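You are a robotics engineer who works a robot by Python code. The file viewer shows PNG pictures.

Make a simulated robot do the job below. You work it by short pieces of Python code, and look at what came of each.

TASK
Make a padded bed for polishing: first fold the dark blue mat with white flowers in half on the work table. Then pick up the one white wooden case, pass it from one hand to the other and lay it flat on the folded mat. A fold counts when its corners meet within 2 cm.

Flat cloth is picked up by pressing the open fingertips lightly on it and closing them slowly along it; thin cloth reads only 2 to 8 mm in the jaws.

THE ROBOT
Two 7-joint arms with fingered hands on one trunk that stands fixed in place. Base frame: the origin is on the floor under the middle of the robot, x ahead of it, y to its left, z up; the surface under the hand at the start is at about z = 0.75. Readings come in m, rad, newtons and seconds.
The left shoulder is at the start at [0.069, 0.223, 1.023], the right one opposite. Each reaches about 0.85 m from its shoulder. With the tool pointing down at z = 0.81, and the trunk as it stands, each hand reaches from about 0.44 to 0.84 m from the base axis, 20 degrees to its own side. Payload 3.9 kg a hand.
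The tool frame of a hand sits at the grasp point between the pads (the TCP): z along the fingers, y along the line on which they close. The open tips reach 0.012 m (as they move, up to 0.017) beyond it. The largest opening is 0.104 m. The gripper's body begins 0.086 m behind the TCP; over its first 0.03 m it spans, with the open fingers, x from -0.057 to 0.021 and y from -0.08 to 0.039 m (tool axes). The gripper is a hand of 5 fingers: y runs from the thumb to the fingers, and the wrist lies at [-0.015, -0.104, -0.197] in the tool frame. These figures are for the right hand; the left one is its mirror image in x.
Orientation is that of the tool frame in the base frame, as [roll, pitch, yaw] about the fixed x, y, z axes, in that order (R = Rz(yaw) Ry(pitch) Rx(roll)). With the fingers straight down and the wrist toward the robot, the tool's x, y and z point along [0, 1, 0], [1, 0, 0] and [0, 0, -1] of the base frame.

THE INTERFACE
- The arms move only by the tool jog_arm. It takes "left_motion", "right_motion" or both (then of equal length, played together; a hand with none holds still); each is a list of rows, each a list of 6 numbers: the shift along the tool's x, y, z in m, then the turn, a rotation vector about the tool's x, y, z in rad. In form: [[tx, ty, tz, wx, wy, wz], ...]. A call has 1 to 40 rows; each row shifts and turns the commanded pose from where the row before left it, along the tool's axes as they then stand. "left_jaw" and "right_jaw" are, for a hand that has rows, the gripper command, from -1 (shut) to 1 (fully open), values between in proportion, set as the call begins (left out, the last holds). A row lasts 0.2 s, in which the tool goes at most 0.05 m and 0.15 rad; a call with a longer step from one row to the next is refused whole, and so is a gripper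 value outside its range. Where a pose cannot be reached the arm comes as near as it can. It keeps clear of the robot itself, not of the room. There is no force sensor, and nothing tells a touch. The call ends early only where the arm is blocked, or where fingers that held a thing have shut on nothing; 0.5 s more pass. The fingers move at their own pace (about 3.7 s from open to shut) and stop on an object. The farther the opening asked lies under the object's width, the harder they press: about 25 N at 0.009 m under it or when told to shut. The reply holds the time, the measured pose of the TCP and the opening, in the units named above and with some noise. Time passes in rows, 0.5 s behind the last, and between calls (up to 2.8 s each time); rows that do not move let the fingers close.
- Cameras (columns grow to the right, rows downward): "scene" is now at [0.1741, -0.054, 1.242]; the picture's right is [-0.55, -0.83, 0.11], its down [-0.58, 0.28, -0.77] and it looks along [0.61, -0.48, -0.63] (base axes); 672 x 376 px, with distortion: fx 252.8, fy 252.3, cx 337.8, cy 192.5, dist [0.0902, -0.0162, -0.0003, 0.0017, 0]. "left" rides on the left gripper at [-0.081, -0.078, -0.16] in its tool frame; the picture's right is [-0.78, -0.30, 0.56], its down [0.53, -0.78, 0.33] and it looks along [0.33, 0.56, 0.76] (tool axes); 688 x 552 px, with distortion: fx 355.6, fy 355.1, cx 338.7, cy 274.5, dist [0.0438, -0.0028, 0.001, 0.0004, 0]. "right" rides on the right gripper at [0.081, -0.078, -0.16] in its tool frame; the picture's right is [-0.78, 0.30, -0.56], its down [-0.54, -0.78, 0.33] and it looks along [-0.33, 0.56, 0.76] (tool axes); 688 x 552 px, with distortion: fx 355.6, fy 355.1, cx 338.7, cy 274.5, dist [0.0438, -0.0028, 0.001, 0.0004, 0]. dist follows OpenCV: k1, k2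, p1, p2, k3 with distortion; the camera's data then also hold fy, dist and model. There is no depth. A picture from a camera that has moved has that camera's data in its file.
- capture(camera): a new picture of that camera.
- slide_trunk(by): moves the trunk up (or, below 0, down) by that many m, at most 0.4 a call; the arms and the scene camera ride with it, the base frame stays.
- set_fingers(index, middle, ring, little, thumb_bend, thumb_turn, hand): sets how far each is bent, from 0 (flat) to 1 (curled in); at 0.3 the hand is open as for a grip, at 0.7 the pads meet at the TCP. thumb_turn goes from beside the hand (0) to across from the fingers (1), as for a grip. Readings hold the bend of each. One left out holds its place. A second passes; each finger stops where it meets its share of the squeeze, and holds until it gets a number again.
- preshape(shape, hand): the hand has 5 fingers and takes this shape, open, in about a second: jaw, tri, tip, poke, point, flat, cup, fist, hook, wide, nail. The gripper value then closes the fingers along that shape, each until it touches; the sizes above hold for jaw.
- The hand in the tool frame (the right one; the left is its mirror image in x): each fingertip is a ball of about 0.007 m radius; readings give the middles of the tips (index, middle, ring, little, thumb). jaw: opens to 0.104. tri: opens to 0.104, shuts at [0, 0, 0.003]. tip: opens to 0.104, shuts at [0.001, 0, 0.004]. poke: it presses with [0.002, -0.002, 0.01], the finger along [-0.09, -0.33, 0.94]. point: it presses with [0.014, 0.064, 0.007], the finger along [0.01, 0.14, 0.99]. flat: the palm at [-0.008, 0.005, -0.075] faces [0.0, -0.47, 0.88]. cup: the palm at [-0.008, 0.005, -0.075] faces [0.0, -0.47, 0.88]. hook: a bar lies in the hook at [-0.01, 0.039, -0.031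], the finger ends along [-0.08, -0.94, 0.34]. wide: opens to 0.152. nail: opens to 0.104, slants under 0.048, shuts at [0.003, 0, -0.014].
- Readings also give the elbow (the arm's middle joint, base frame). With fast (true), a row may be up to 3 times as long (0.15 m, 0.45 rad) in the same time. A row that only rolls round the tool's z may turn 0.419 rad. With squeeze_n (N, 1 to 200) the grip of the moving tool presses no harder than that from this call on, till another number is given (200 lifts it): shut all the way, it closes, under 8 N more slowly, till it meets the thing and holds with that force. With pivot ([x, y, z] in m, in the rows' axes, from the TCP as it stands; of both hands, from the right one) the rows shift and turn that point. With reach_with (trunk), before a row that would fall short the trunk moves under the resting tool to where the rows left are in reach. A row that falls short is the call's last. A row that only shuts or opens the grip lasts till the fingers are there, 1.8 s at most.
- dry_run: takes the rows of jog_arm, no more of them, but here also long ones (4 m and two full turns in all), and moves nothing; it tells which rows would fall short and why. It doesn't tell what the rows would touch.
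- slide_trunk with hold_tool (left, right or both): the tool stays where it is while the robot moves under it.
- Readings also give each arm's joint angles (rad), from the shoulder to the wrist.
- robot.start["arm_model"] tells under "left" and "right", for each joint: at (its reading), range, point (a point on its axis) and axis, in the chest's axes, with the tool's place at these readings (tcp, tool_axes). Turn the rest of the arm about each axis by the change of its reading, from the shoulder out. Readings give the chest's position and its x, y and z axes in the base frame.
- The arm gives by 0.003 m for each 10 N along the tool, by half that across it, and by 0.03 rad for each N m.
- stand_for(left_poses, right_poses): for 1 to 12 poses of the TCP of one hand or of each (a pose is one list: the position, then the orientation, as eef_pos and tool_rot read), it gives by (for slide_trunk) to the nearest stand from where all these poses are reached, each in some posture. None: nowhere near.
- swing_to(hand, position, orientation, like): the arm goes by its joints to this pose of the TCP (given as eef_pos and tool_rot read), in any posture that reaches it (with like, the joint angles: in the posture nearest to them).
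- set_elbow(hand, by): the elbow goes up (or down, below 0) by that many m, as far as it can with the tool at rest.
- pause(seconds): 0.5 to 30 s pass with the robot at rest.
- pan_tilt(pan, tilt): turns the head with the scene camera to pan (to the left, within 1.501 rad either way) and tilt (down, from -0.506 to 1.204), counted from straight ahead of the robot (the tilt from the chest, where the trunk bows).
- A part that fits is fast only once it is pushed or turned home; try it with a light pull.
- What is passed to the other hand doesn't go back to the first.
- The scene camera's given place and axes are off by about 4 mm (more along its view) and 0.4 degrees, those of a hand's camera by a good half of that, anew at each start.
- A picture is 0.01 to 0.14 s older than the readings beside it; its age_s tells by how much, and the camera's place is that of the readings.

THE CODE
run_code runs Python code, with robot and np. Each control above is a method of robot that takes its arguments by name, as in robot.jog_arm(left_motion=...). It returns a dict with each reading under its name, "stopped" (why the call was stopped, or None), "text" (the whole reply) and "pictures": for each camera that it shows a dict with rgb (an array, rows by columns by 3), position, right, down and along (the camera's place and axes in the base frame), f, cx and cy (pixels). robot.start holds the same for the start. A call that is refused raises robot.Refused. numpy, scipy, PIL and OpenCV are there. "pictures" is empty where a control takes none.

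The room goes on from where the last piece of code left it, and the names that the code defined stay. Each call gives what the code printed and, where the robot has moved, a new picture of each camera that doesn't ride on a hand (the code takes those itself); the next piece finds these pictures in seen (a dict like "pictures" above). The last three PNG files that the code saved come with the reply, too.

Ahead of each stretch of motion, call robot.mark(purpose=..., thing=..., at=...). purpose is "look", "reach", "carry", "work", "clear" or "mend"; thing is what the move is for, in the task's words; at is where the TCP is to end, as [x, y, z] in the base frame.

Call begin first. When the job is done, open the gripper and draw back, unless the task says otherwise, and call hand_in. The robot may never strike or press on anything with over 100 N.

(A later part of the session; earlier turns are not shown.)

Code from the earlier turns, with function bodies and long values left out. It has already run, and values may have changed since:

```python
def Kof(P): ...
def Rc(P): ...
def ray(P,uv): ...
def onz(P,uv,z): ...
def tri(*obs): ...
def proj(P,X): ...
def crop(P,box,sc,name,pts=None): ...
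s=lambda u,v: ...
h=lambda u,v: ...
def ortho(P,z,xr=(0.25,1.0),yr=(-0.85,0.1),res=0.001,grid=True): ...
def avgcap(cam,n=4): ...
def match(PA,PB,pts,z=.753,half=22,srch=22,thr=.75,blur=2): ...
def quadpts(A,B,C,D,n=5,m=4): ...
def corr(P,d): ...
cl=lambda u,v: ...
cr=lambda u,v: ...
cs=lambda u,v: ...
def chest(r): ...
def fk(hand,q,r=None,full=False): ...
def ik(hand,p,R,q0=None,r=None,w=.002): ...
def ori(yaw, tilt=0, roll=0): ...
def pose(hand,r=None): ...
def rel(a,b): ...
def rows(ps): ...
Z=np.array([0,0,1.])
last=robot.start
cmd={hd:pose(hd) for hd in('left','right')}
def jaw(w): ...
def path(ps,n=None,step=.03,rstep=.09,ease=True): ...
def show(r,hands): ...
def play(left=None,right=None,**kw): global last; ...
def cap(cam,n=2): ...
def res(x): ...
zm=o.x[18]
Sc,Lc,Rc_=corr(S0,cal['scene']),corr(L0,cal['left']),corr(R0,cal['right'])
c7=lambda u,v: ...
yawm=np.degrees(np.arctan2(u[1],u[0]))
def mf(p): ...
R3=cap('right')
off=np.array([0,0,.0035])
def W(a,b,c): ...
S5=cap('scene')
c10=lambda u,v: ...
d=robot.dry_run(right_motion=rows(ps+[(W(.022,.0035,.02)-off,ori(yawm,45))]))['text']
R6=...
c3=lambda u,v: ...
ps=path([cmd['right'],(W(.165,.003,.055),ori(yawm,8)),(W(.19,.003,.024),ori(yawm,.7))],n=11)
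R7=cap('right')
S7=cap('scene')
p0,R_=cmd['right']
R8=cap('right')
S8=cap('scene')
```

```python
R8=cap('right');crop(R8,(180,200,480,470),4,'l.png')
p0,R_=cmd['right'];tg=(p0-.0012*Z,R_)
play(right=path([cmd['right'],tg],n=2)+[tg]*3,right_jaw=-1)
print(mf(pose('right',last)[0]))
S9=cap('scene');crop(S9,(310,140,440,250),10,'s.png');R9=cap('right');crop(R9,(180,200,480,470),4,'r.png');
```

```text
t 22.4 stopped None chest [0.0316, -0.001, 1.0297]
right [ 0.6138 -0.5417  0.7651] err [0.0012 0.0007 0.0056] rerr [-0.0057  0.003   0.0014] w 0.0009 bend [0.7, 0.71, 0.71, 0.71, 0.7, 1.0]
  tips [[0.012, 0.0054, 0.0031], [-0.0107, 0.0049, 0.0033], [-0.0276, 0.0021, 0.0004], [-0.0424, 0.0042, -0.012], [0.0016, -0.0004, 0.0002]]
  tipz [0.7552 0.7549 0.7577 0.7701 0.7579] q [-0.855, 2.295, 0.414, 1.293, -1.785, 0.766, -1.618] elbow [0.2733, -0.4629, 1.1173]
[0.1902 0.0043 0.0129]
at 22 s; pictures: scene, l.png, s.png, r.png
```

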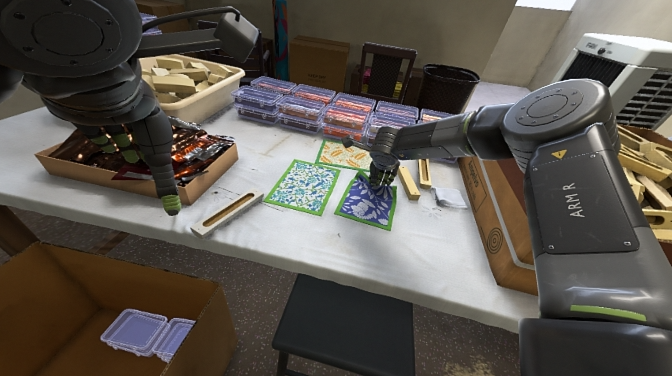

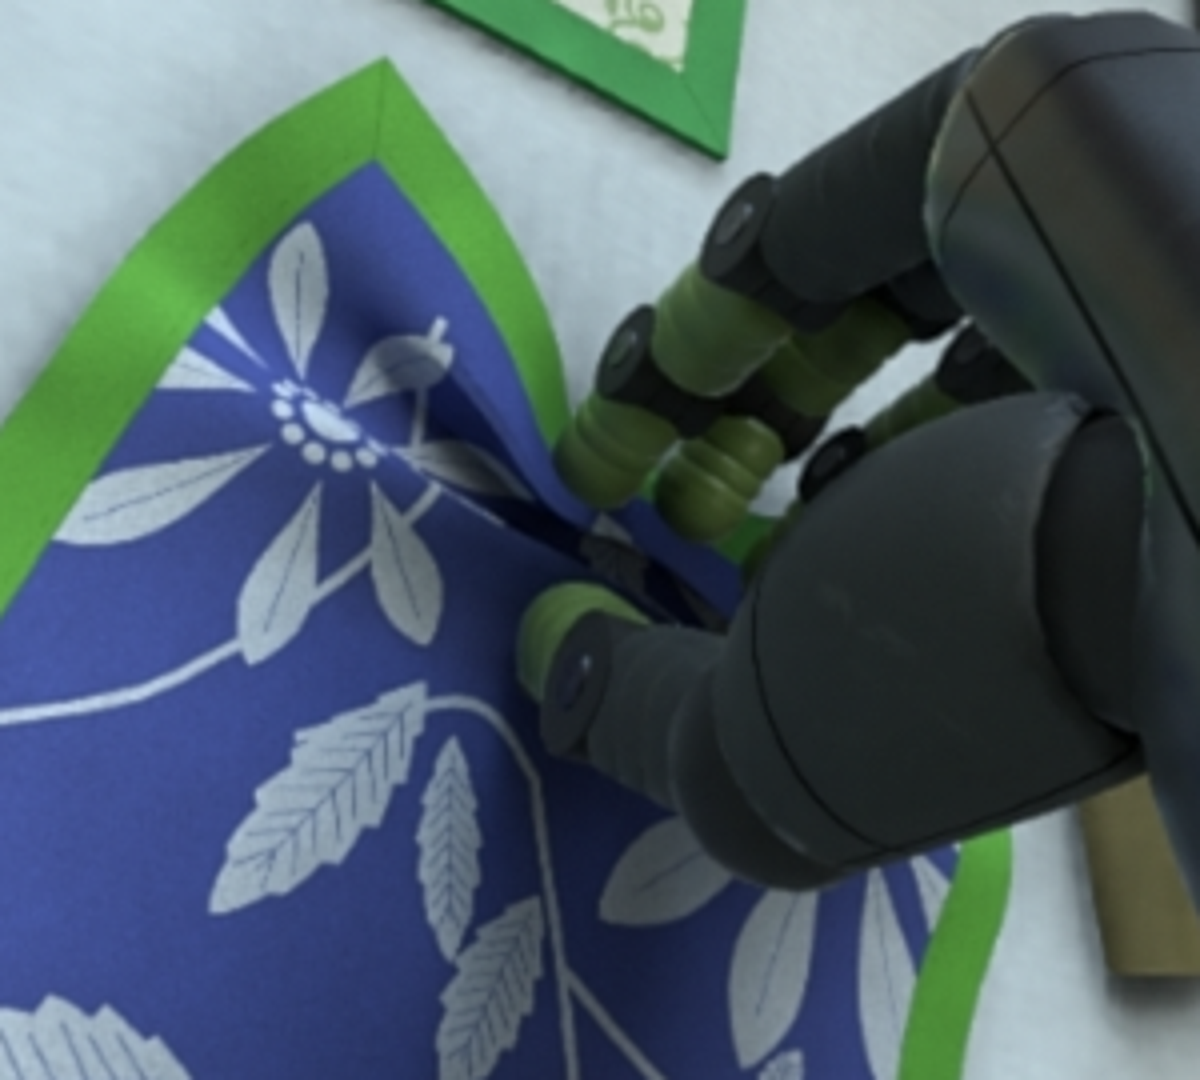

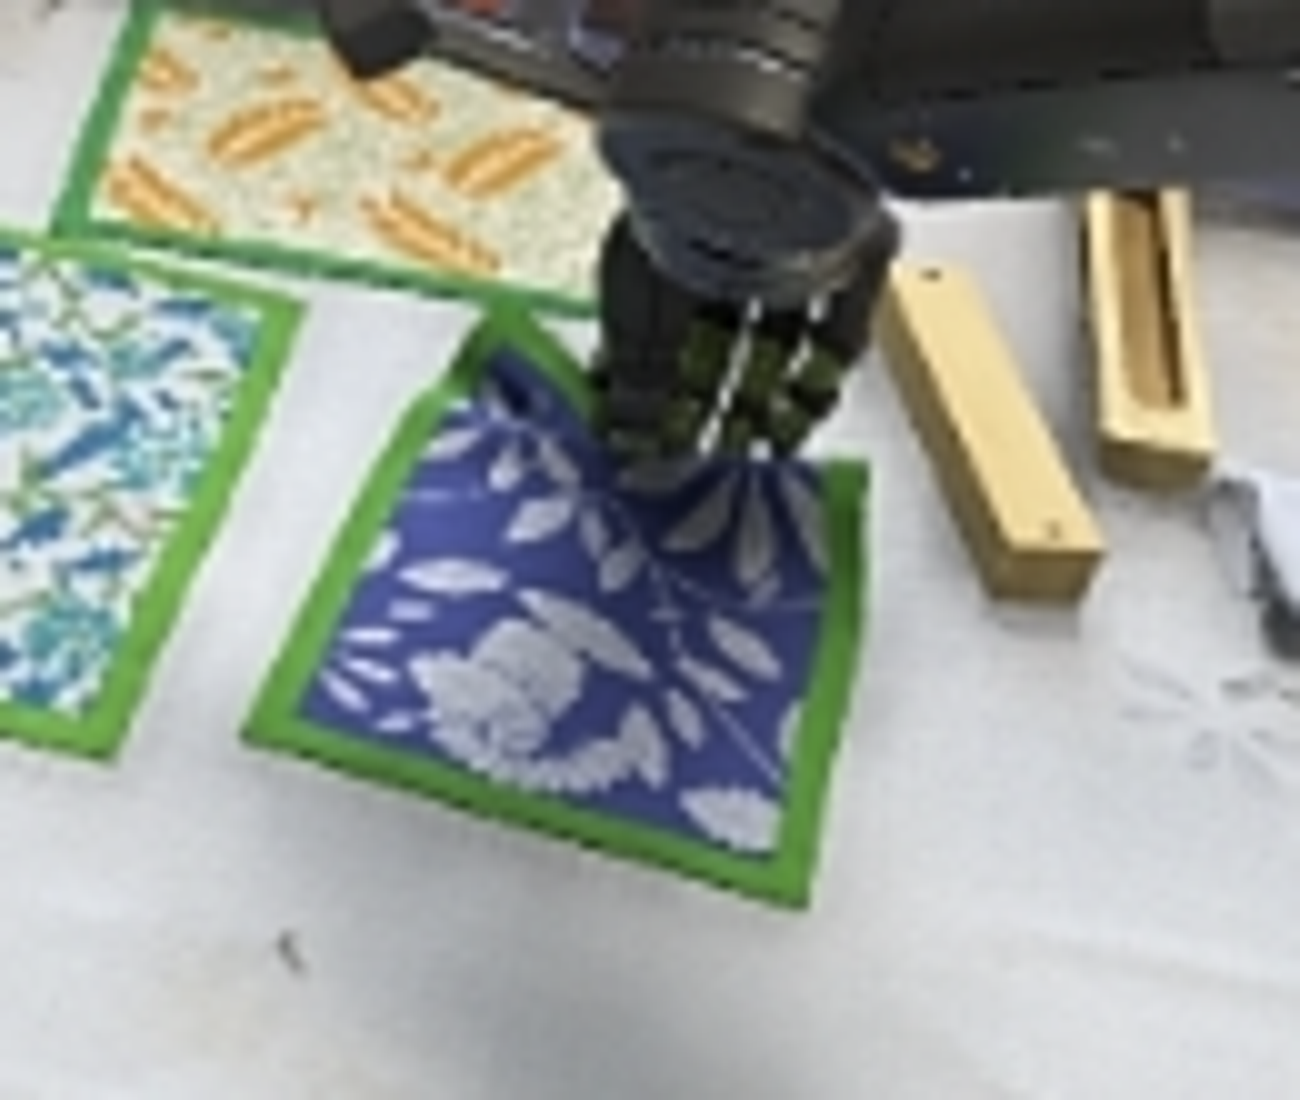

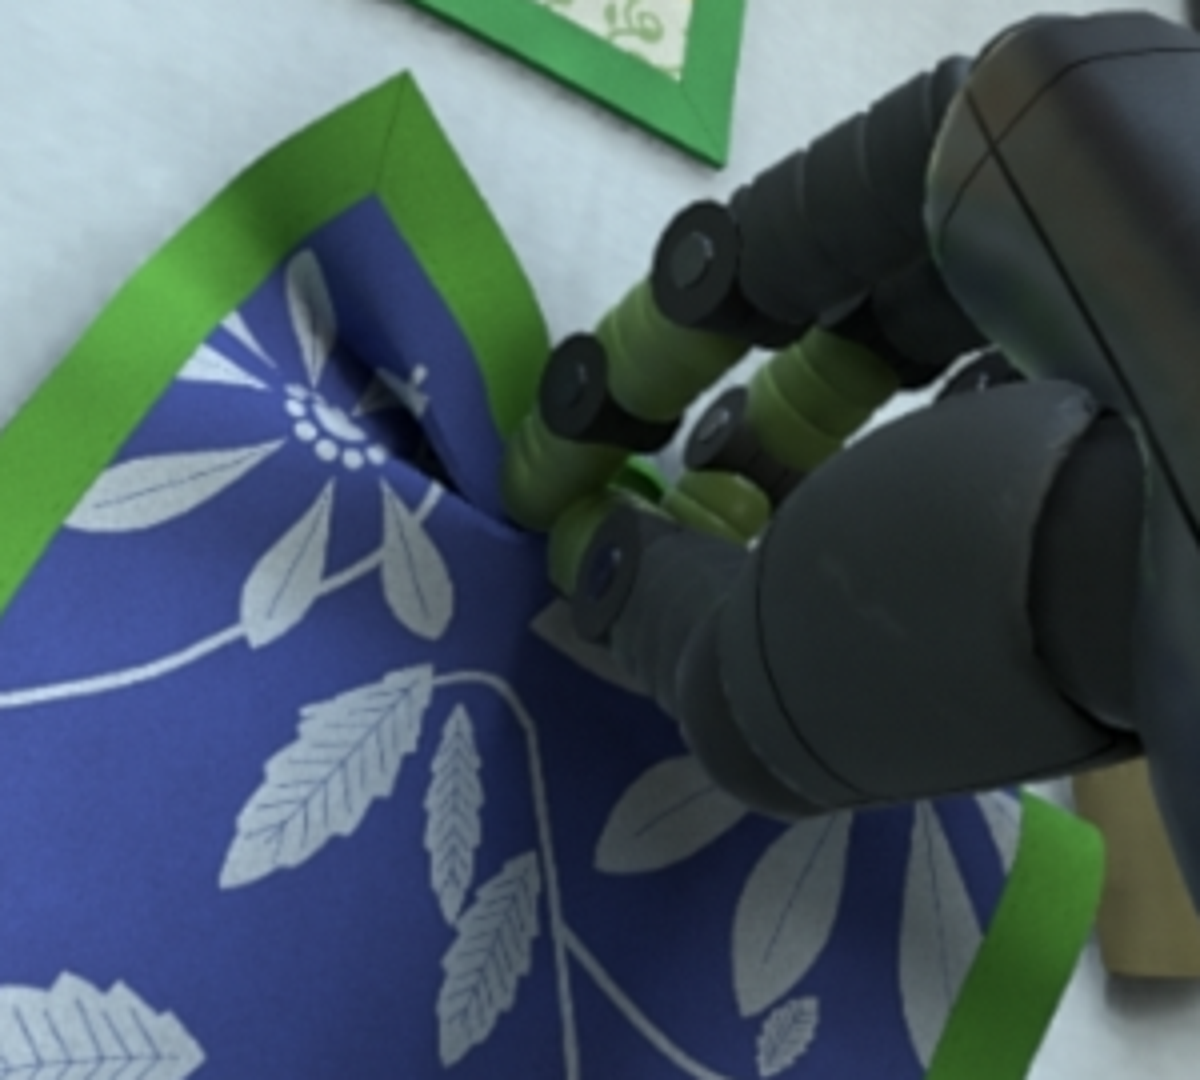

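```python
robot.mark(purpose='work',thing='dark blue mat with white flowers',at=[float(x) for x in W(.045,.003,.025)])
ps=path([cmd['right'],(W(.19,.0035,.03),ori(yawm,3)),(W(.18,.0035,.06),ori(yawm,8))],n=7)
play(right=ps)
print(mf(pose('right',last)[0]))
S9=cap('scene');crop(S9,(310,140,440,250),10,'s.png');R9=cap('right');crop(R9,(0,150,500,552),3,'r.png');
```

```text
t 24.4 stopped None chest [0.0322, -0.0029, 1.029]
right [ 0.609  -0.5344  0.8128] err [ 0.0021 -0.0002  0.0006] rerr [ 0.004  -0.      0.0003] w 0.0 bend [0.71, 0.7, 0.72, 0.72, 0.74, 1.0]
  tips [[0.0064, 0.0018, 0.003], [-0.0126, 0.0053, 0.0038], [-0.0262, -0.0003, -0.0005], [-0.0431, 0.0017, -0.0122], [-0.0021, 0.002, -0.0011]]
  tipz [0.8031 0.8028 0.8063 0.8181 0.8072] q [-0.688, 2.271, 0.372, 1.468, -1.965, 0.873, -1.471] elbow [0.2514, -0.4686, 1.1424]
[0.1814 0.0051 0.0606]
at 25 s; pictures: scene, s.png, r.png
```

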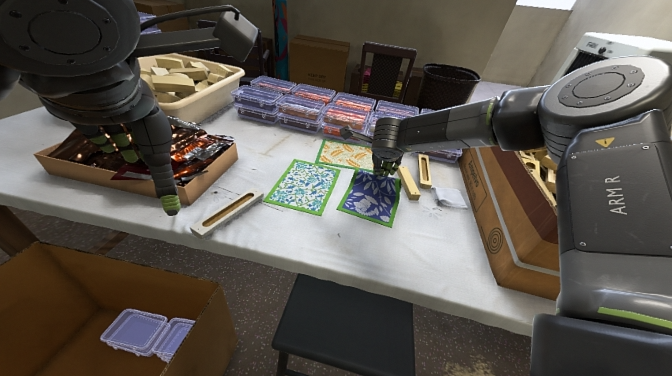

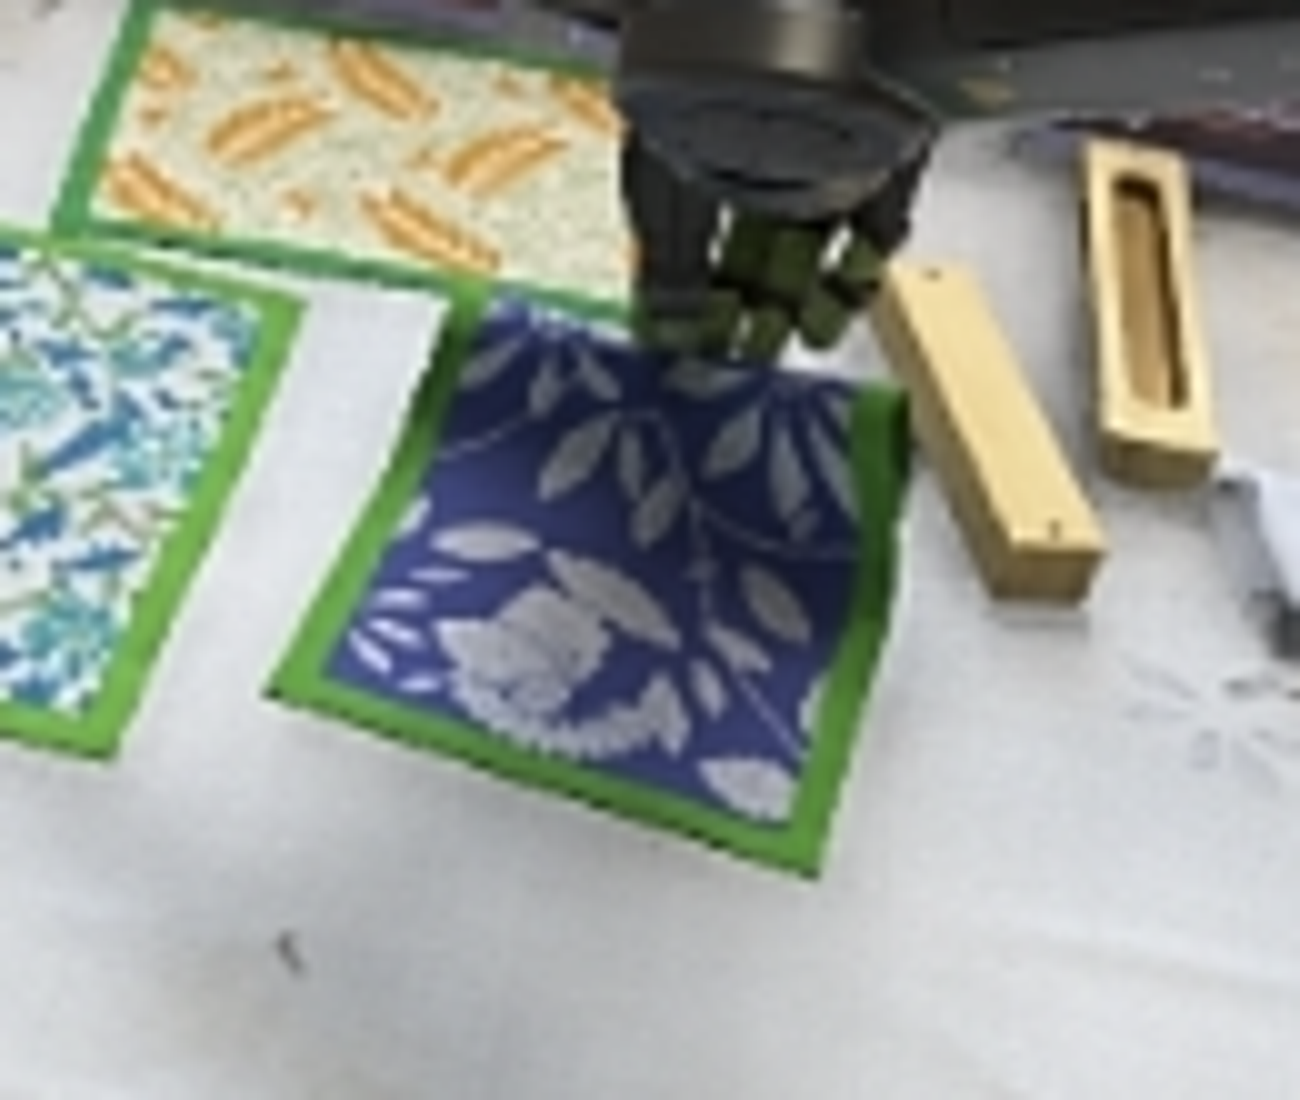

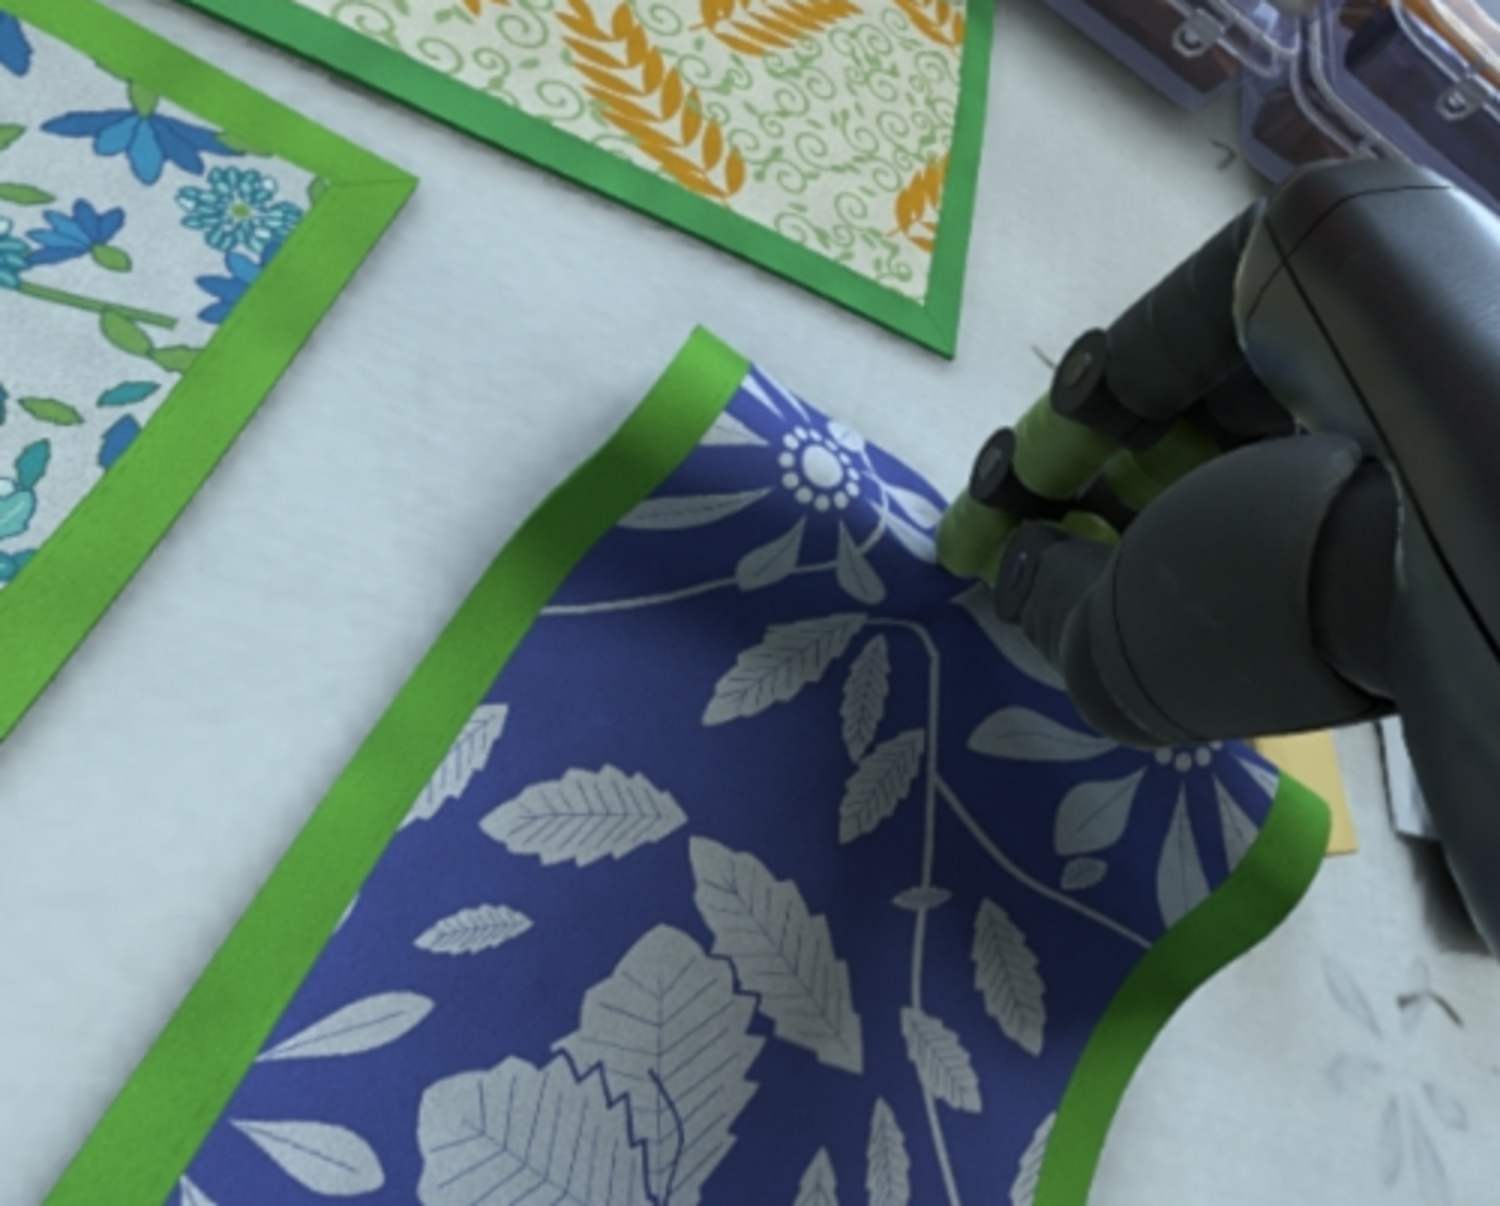

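```python
print('near corners',mf(onz(S9,c10(262,692),zm)),mf(onz(S9,c10(820,880),zm)))
robot.mark(purpose='mend',thing='dark blue mat with white flowers',at=[float(x) for x in W(.172,.003,.018)])
ps=path([cmd['right'],(W(.181,.0035,.034),ori(yawm,5)),(W(.170,.0035,.018),ori(yawm,2))],n=7)
play(right=ps)
print(mf(pose('right',last)[0]))
S9=cap('scene');crop(S9,(310,140,440,250),10,'s.png');R9=cap('right');crop(R9,(0,150,500,552),3,'r.png');
```

```text
near corners [0.0406 0.0801 0.    ] [ 0.0376 -0.0794  0.    ]
t 26.6 stopped None chest [0.0321, -0.0027, 1.029]
right [ 0.6031 -0.5248  0.7719] err [0.0024 0.0015 0.0017] rerr [-0.0067 -0.003   0.0012] w 0.0 bend [0.71, 0.7, 0.72, 0.72, 0.76, 1.0]
  tips [[0.0064, 0.0018, 0.003], [-0.0126, 0.0053, 0.0038], [-0.0262, -0.0003, -0.0005], [-0.0431, 0.0017, -0.0122], [-0.0021, 0.002, -0.0011]]
  tipz [0.762  0.7614 0.7655 0.7773 0.7661] q [-0.785, 2.278, 0.391, 1.412, -1.868, 0.815, -1.525] elbow [0.261, -0.4672, 1.1254]
[0.1702 0.0063 0.0197]
at 27 s; pictures: scene, s.png, r.png
```

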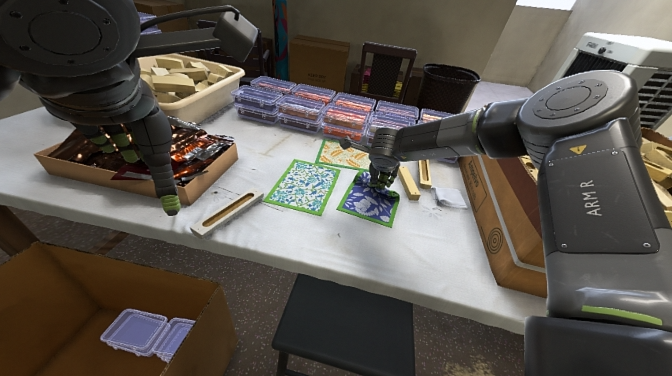

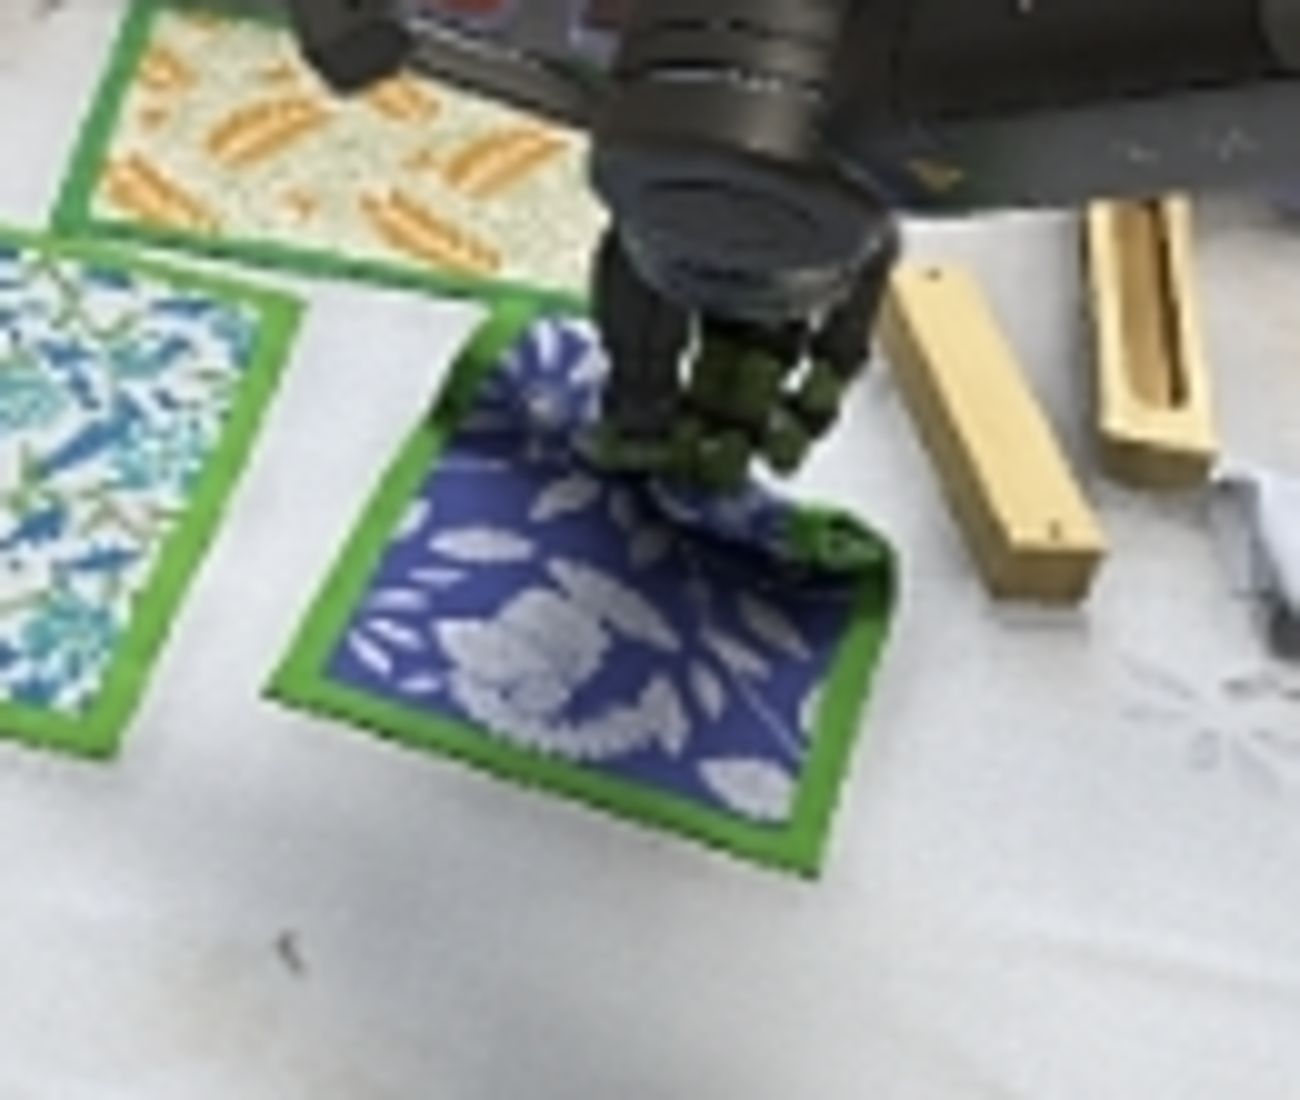

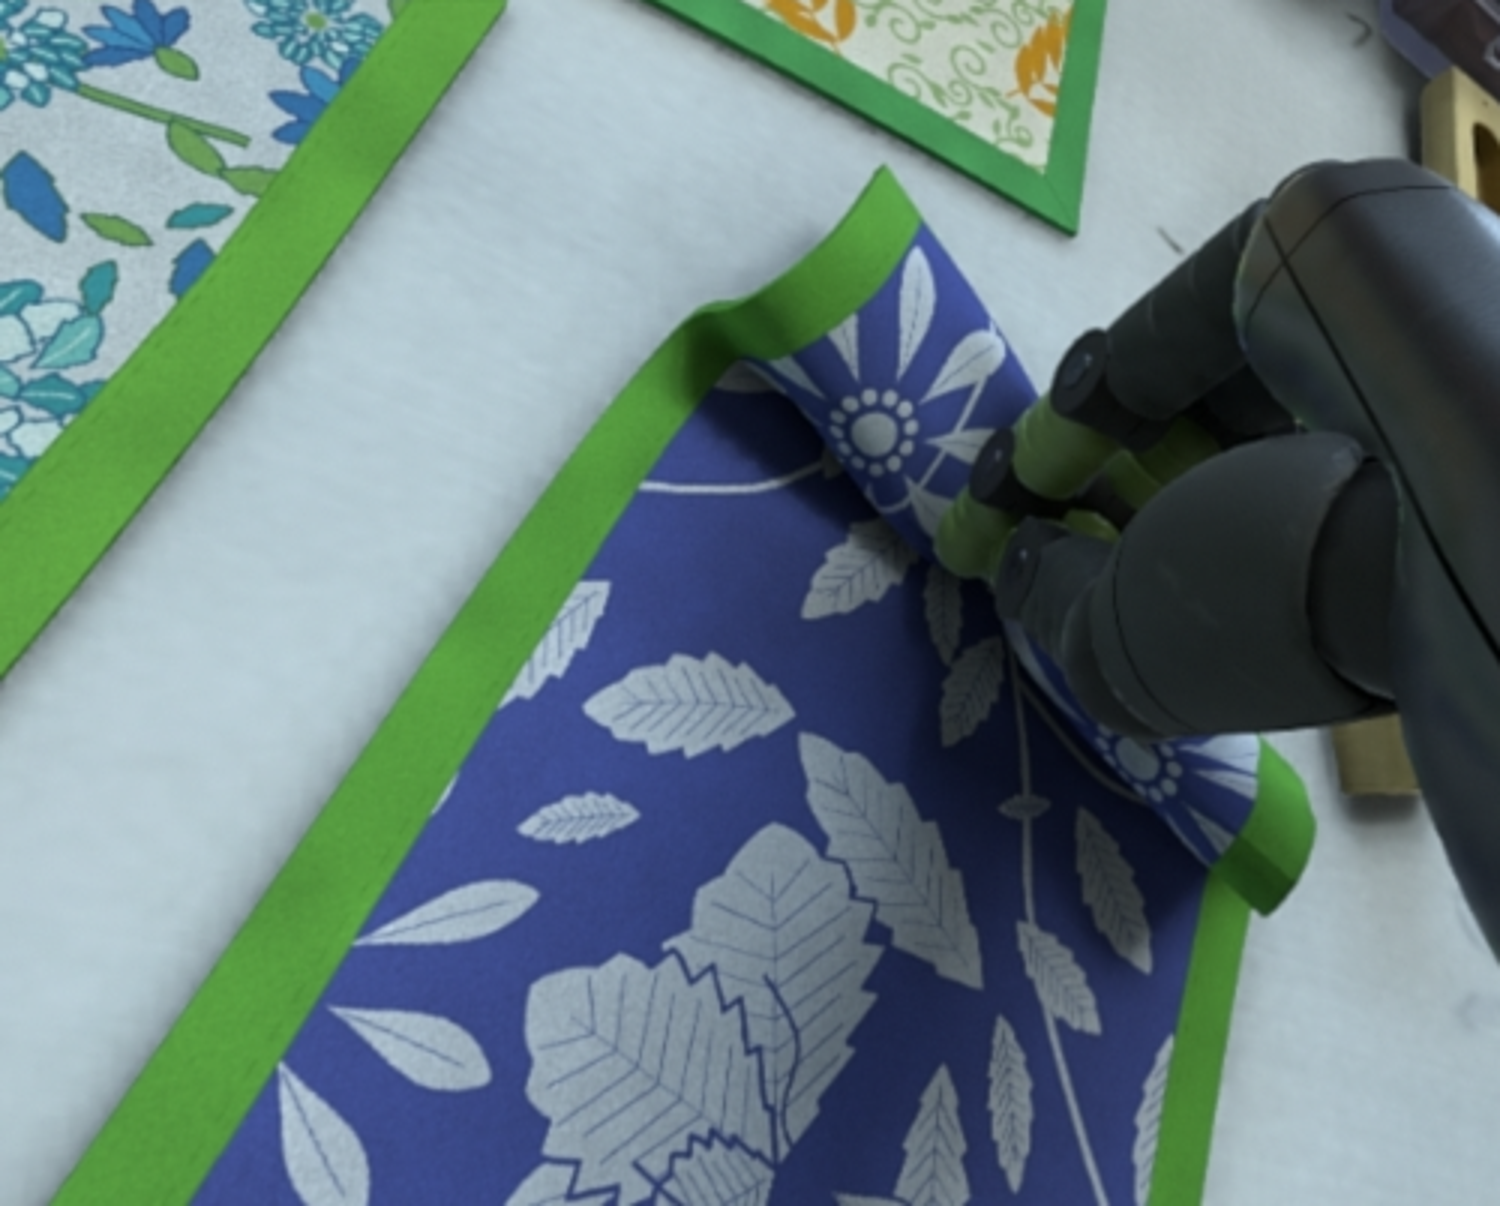

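```python
ps=[cmd['right']]*3+path([cmd['right'],(W(.178,.0035,.04),ori(yawm,2)),(W(.20,.0035,.06),ori(yawm,1))],n=7)
play(right=ps,right_jaw=jaw(.036))
print(mf(pose('right',last)[0]))
S9=cap('scene');crop(S9,(310,140,440,250),10,'s.png');R9=cap('right');crop(R9,(0,150,500,552),3,'r.png');
```

```text
t 29.9 stopped None chest [0.0325, -0.003, 1.029]
right [ 0.6207 -0.5502  0.8128] err [ 0.0015 -0.0002  0.0006] rerr [ 0.0029 -0.001  -0.0007] w 0.0345 bend [0.56, 0.56, 0.56, 0.56, 0.57, 1.0]
  tips [[0.0063, 0.0245, 0.0037], [-0.0111, 0.0245, 0.0044], [-0.0281, 0.0255, 0.0003], [-0.0426, 0.0286, -0.0119], [-0.0002, -0.0254, 0.003]]
  tipz [0.8025 0.8018 0.8059 0.8182 0.8024] q [-0.766, 2.285, 0.435, 1.257, -1.677, 0.841, -1.78] elbow [0.2622, -0.4657, 1.1318]
[0.2011 0.0045 0.0606]
at 30 s; pictures: scene, s.png, r.png
```

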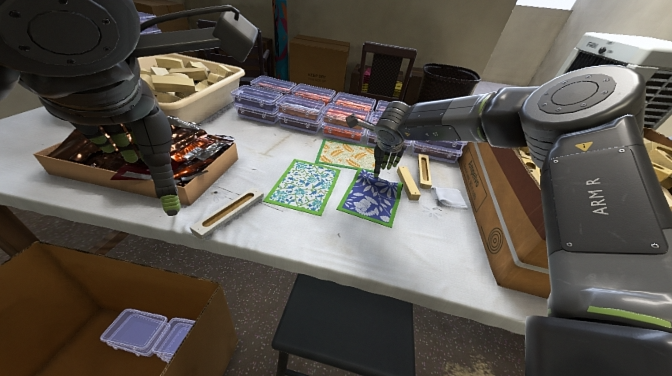

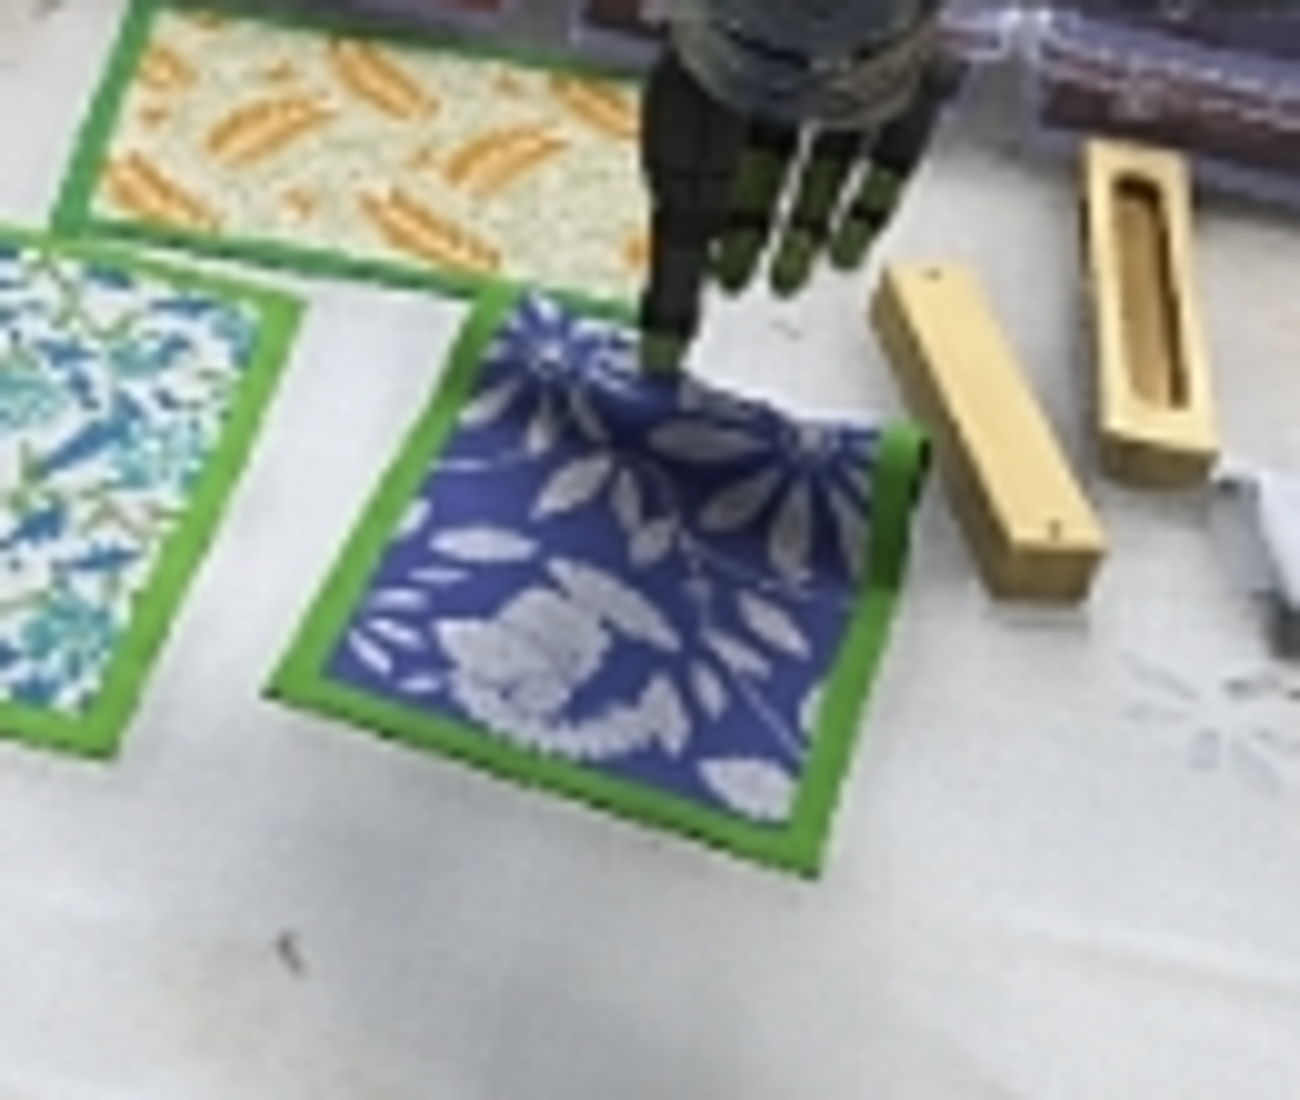

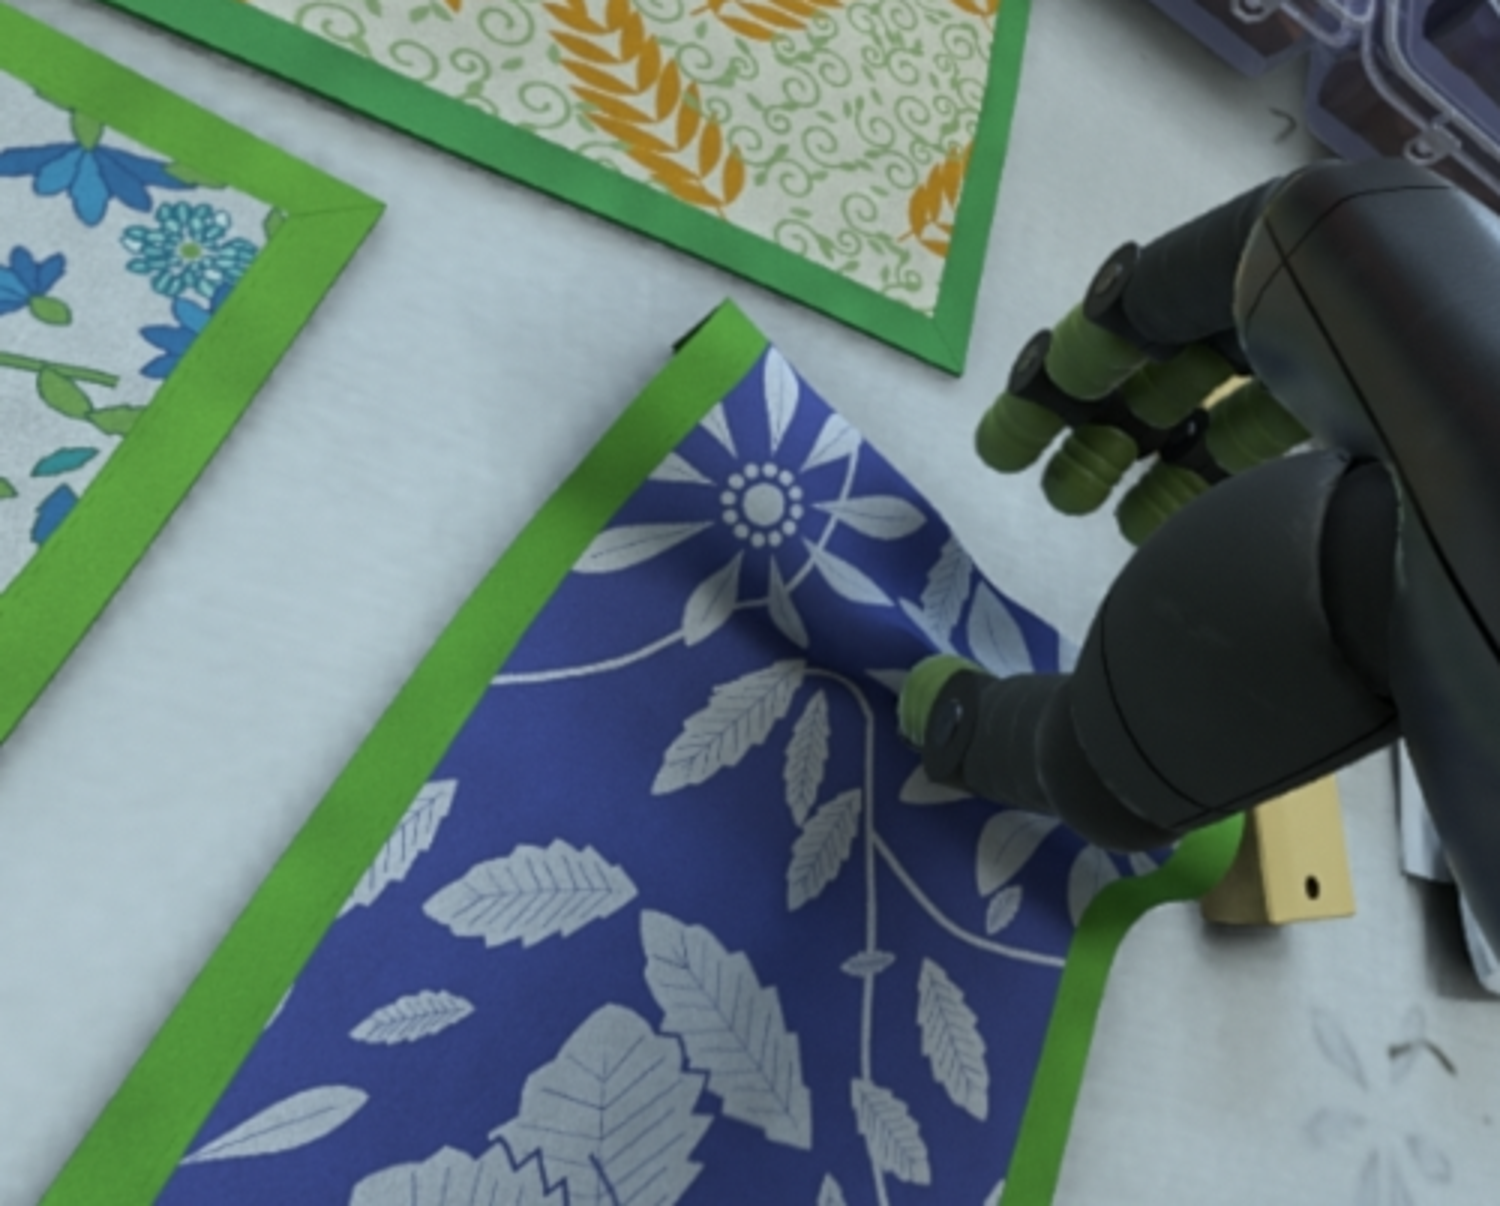

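```python
print('FL corner',mf(onz(R9,c3(672,350),zm)))
for n,a,b,c in [('flowerL',(763,505),(548,357),(965,243)),('petal tip',(868,670),(650,437),(832,655)),('leafbase',(805,662),(612,452),(826,268)),('petal top',(772,348),(530,292),(975,165))]:
    x,e=tri((R9,c3(*a)),(S9,c10(*b)));print(n,mf(x),e,'material',mf(onz(Rc_,c7(*c),zm)))
for z in (0,.01,.02,.03): print(z,mf(onz(R9,c3(728,297),zm+z)),mf(onz(R9,c3(955,538),zm+z)),mf(onz(R9,c3(1058,632),zm+z)),mf(onz(S9,c10(915,490),zm+z)),mf(onz(S9,c10(812,436),zm+z)))
crop(R9,(180,220,460,480),5,'r.png');crop(cap('scene',8),(345,160,415,215),18,'s.png')
```

```text
FL corner [0.2361 0.0695 0.    ]
flowerL [0.2049 0.0418 0.0224] [0.0008, 0.0008] material [0.1774 0.046  0.    ]
petal tip [0.1892 0.0038 0.014 ] [0.0002, 0.0002] material [ 0.1225 -0.0438  0.    ]
leafbase [0.1874 0.0141 0.0055] [0.0003, 0.0003] material [ 0.141   0.0408 -0.    ]
petal top [0.2347 0.0557 0.0247] [0.001, 0.001] material [0.185  0.0652 0.    ]
0 [0.2554 0.0651 0.    ] [ 0.2324 -0.0102  0.    ] [ 0.2249 -0.0456  0.    ] [ 0.2212 -0.0797 -0.    ] [ 0.2344 -0.044   0.    ]
0.01 [0.2492 0.0661 0.01  ] [ 0.2272 -0.0057  0.01  ] [ 0.2201 -0.0395  0.01  ] [ 0.2072 -0.0789  0.01  ] [ 0.2201 -0.0439  0.01  ]
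0.02 [0.2429 0.0671 0.02  ] [ 0.2221 -0.0013  0.02  ] [ 0.2153 -0.0335  0.02  ] [ 0.1932 -0.078   0.02  ] [ 0.2058 -0.0438  0.02  ]
0.03 [0.2367 0.0681 0.03  ] [0.2169 0.0031 0.03  ] [ 0.2105 -0.0274  0.03  ] [ 0.1791 -0.0772  0.03  ] [ 0.1915 -0.0437  0.03  ]
at 30 s; pictures: r.png, s.png
```

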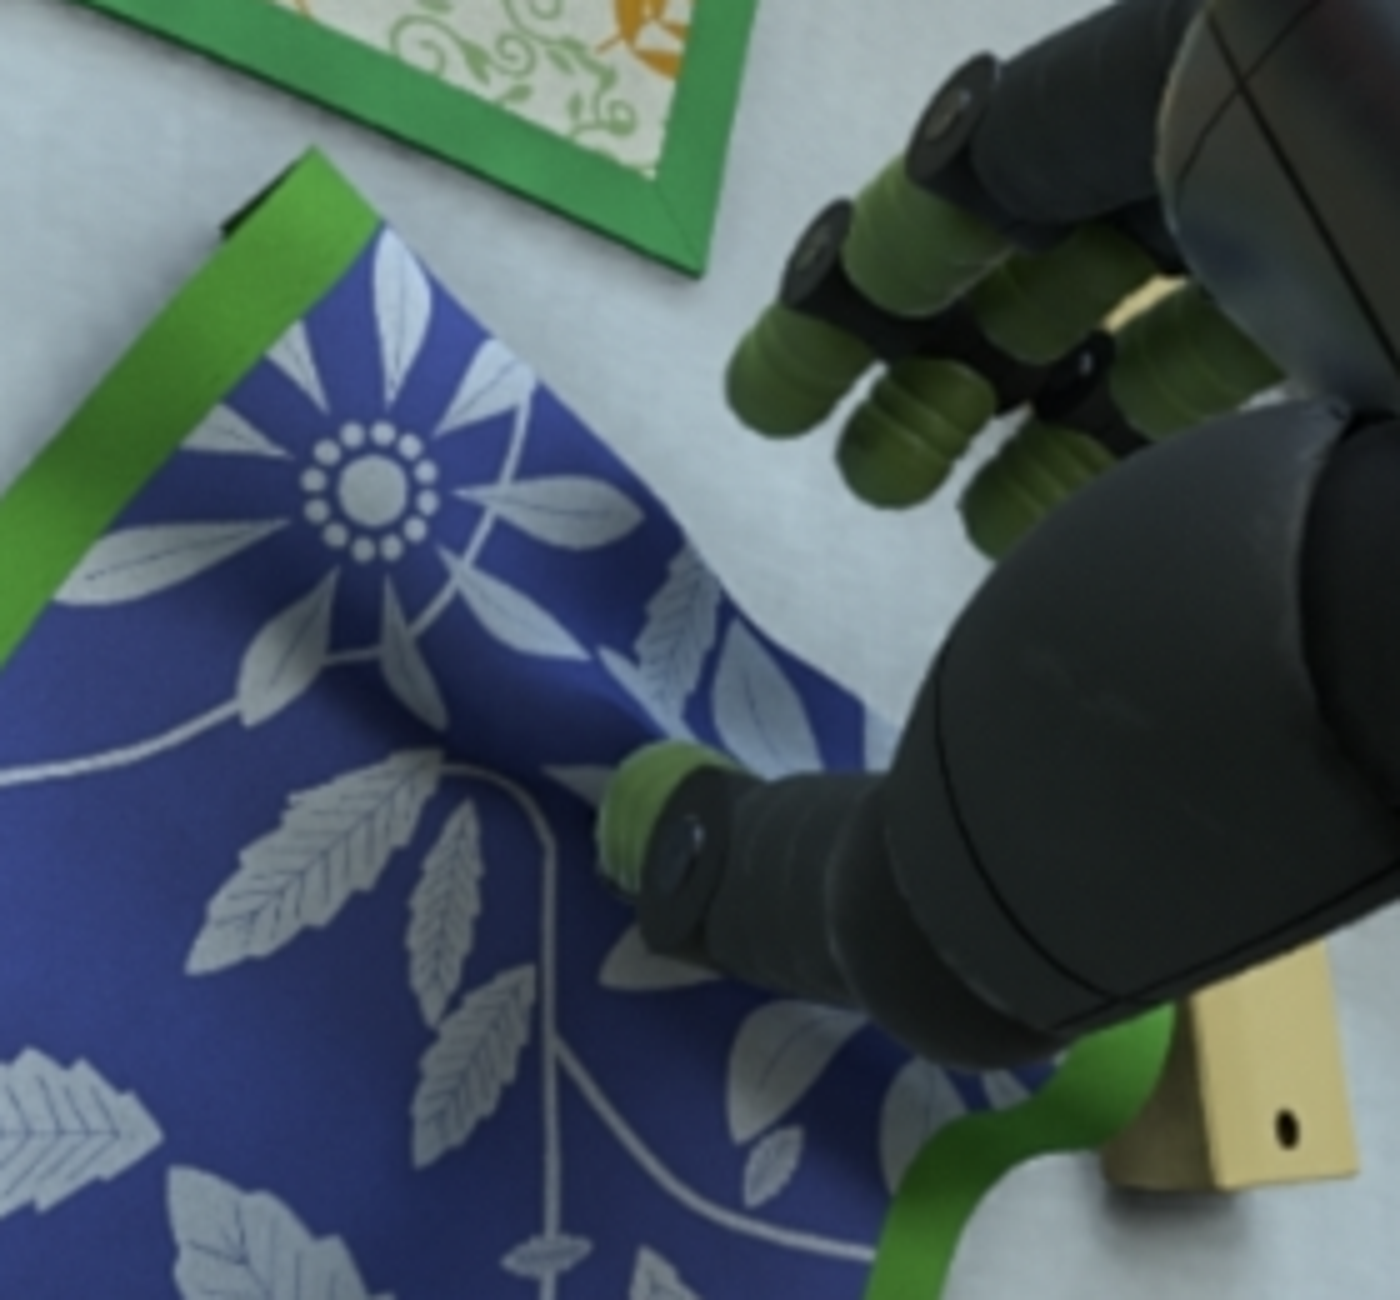

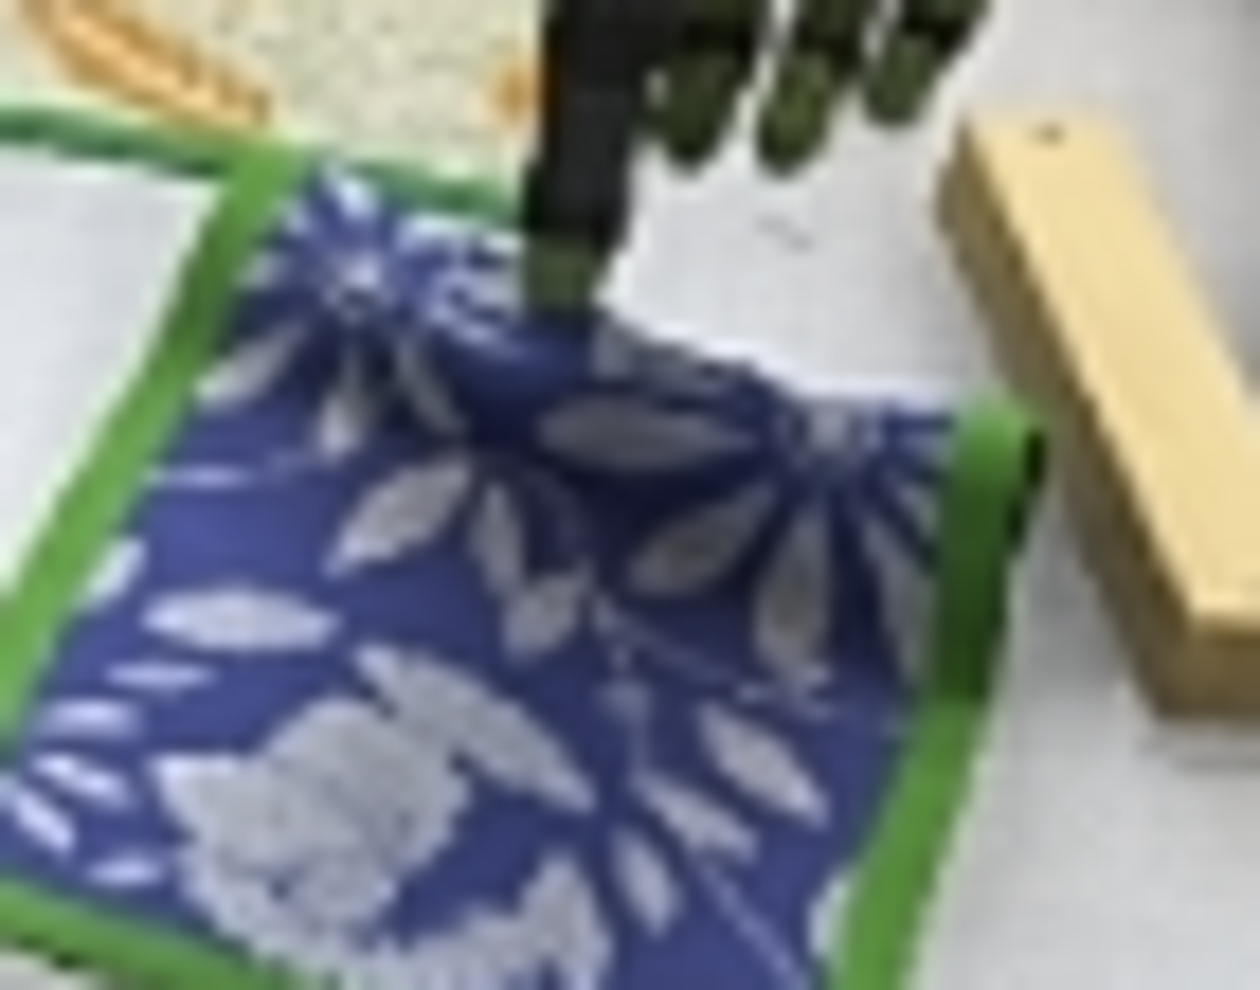

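```python
off=np.array([.0015,-.0002,.0005])
robot.mark(purpose='mend',thing='dark blue mat with white flowers',at=[float(x) for x in W(.216,.001,.0125)])
ps=path([cmd['right'],(W(.216,.001,.042)-off,ori(yawm,.5)),(W(.216,.001,.0125)-off,ori(yawm,0))],n=8)
play(right=ps,right_jaw=jaw(.029))
print(mf(pose('right',last)[0]))
S9=cap('scene');crop(S9,(310,140,440,250),10,'s.png');R9=cap('right');crop(R9,(150,180,480,480),4,'r.png');
```

```text
t 32.0 stopped None chest [0.0322, -0.0027, 1.029]
right [ 0.6265 -0.5633  0.7654] err [0.0009 0.0006 0.0012] rerr [ 0.0006 -0.002  -0.0007] w 0.0298 bend [0.59, 0.59, 0.59, 0.59, 0.59, 1.0]
  tips [[0.0049, 0.0218, 0.0043], [-0.0102, 0.0226, 0.0036], [-0.0274, 0.022, 0.0001], [-0.0435, 0.0246, -0.0118], [0.0001, -0.0225, 0.0028]]
  tipz [0.7541 0.7548 0.7583 0.7703 0.7556] q [-0.915, 2.307, 0.447, 1.148, -1.644, 0.747, -1.796] elbow [0.2799, -0.4595, 1.1012]
[0.215  0.0011 0.0132]
at 32 s; pictures: scene, s.png, r.png
```

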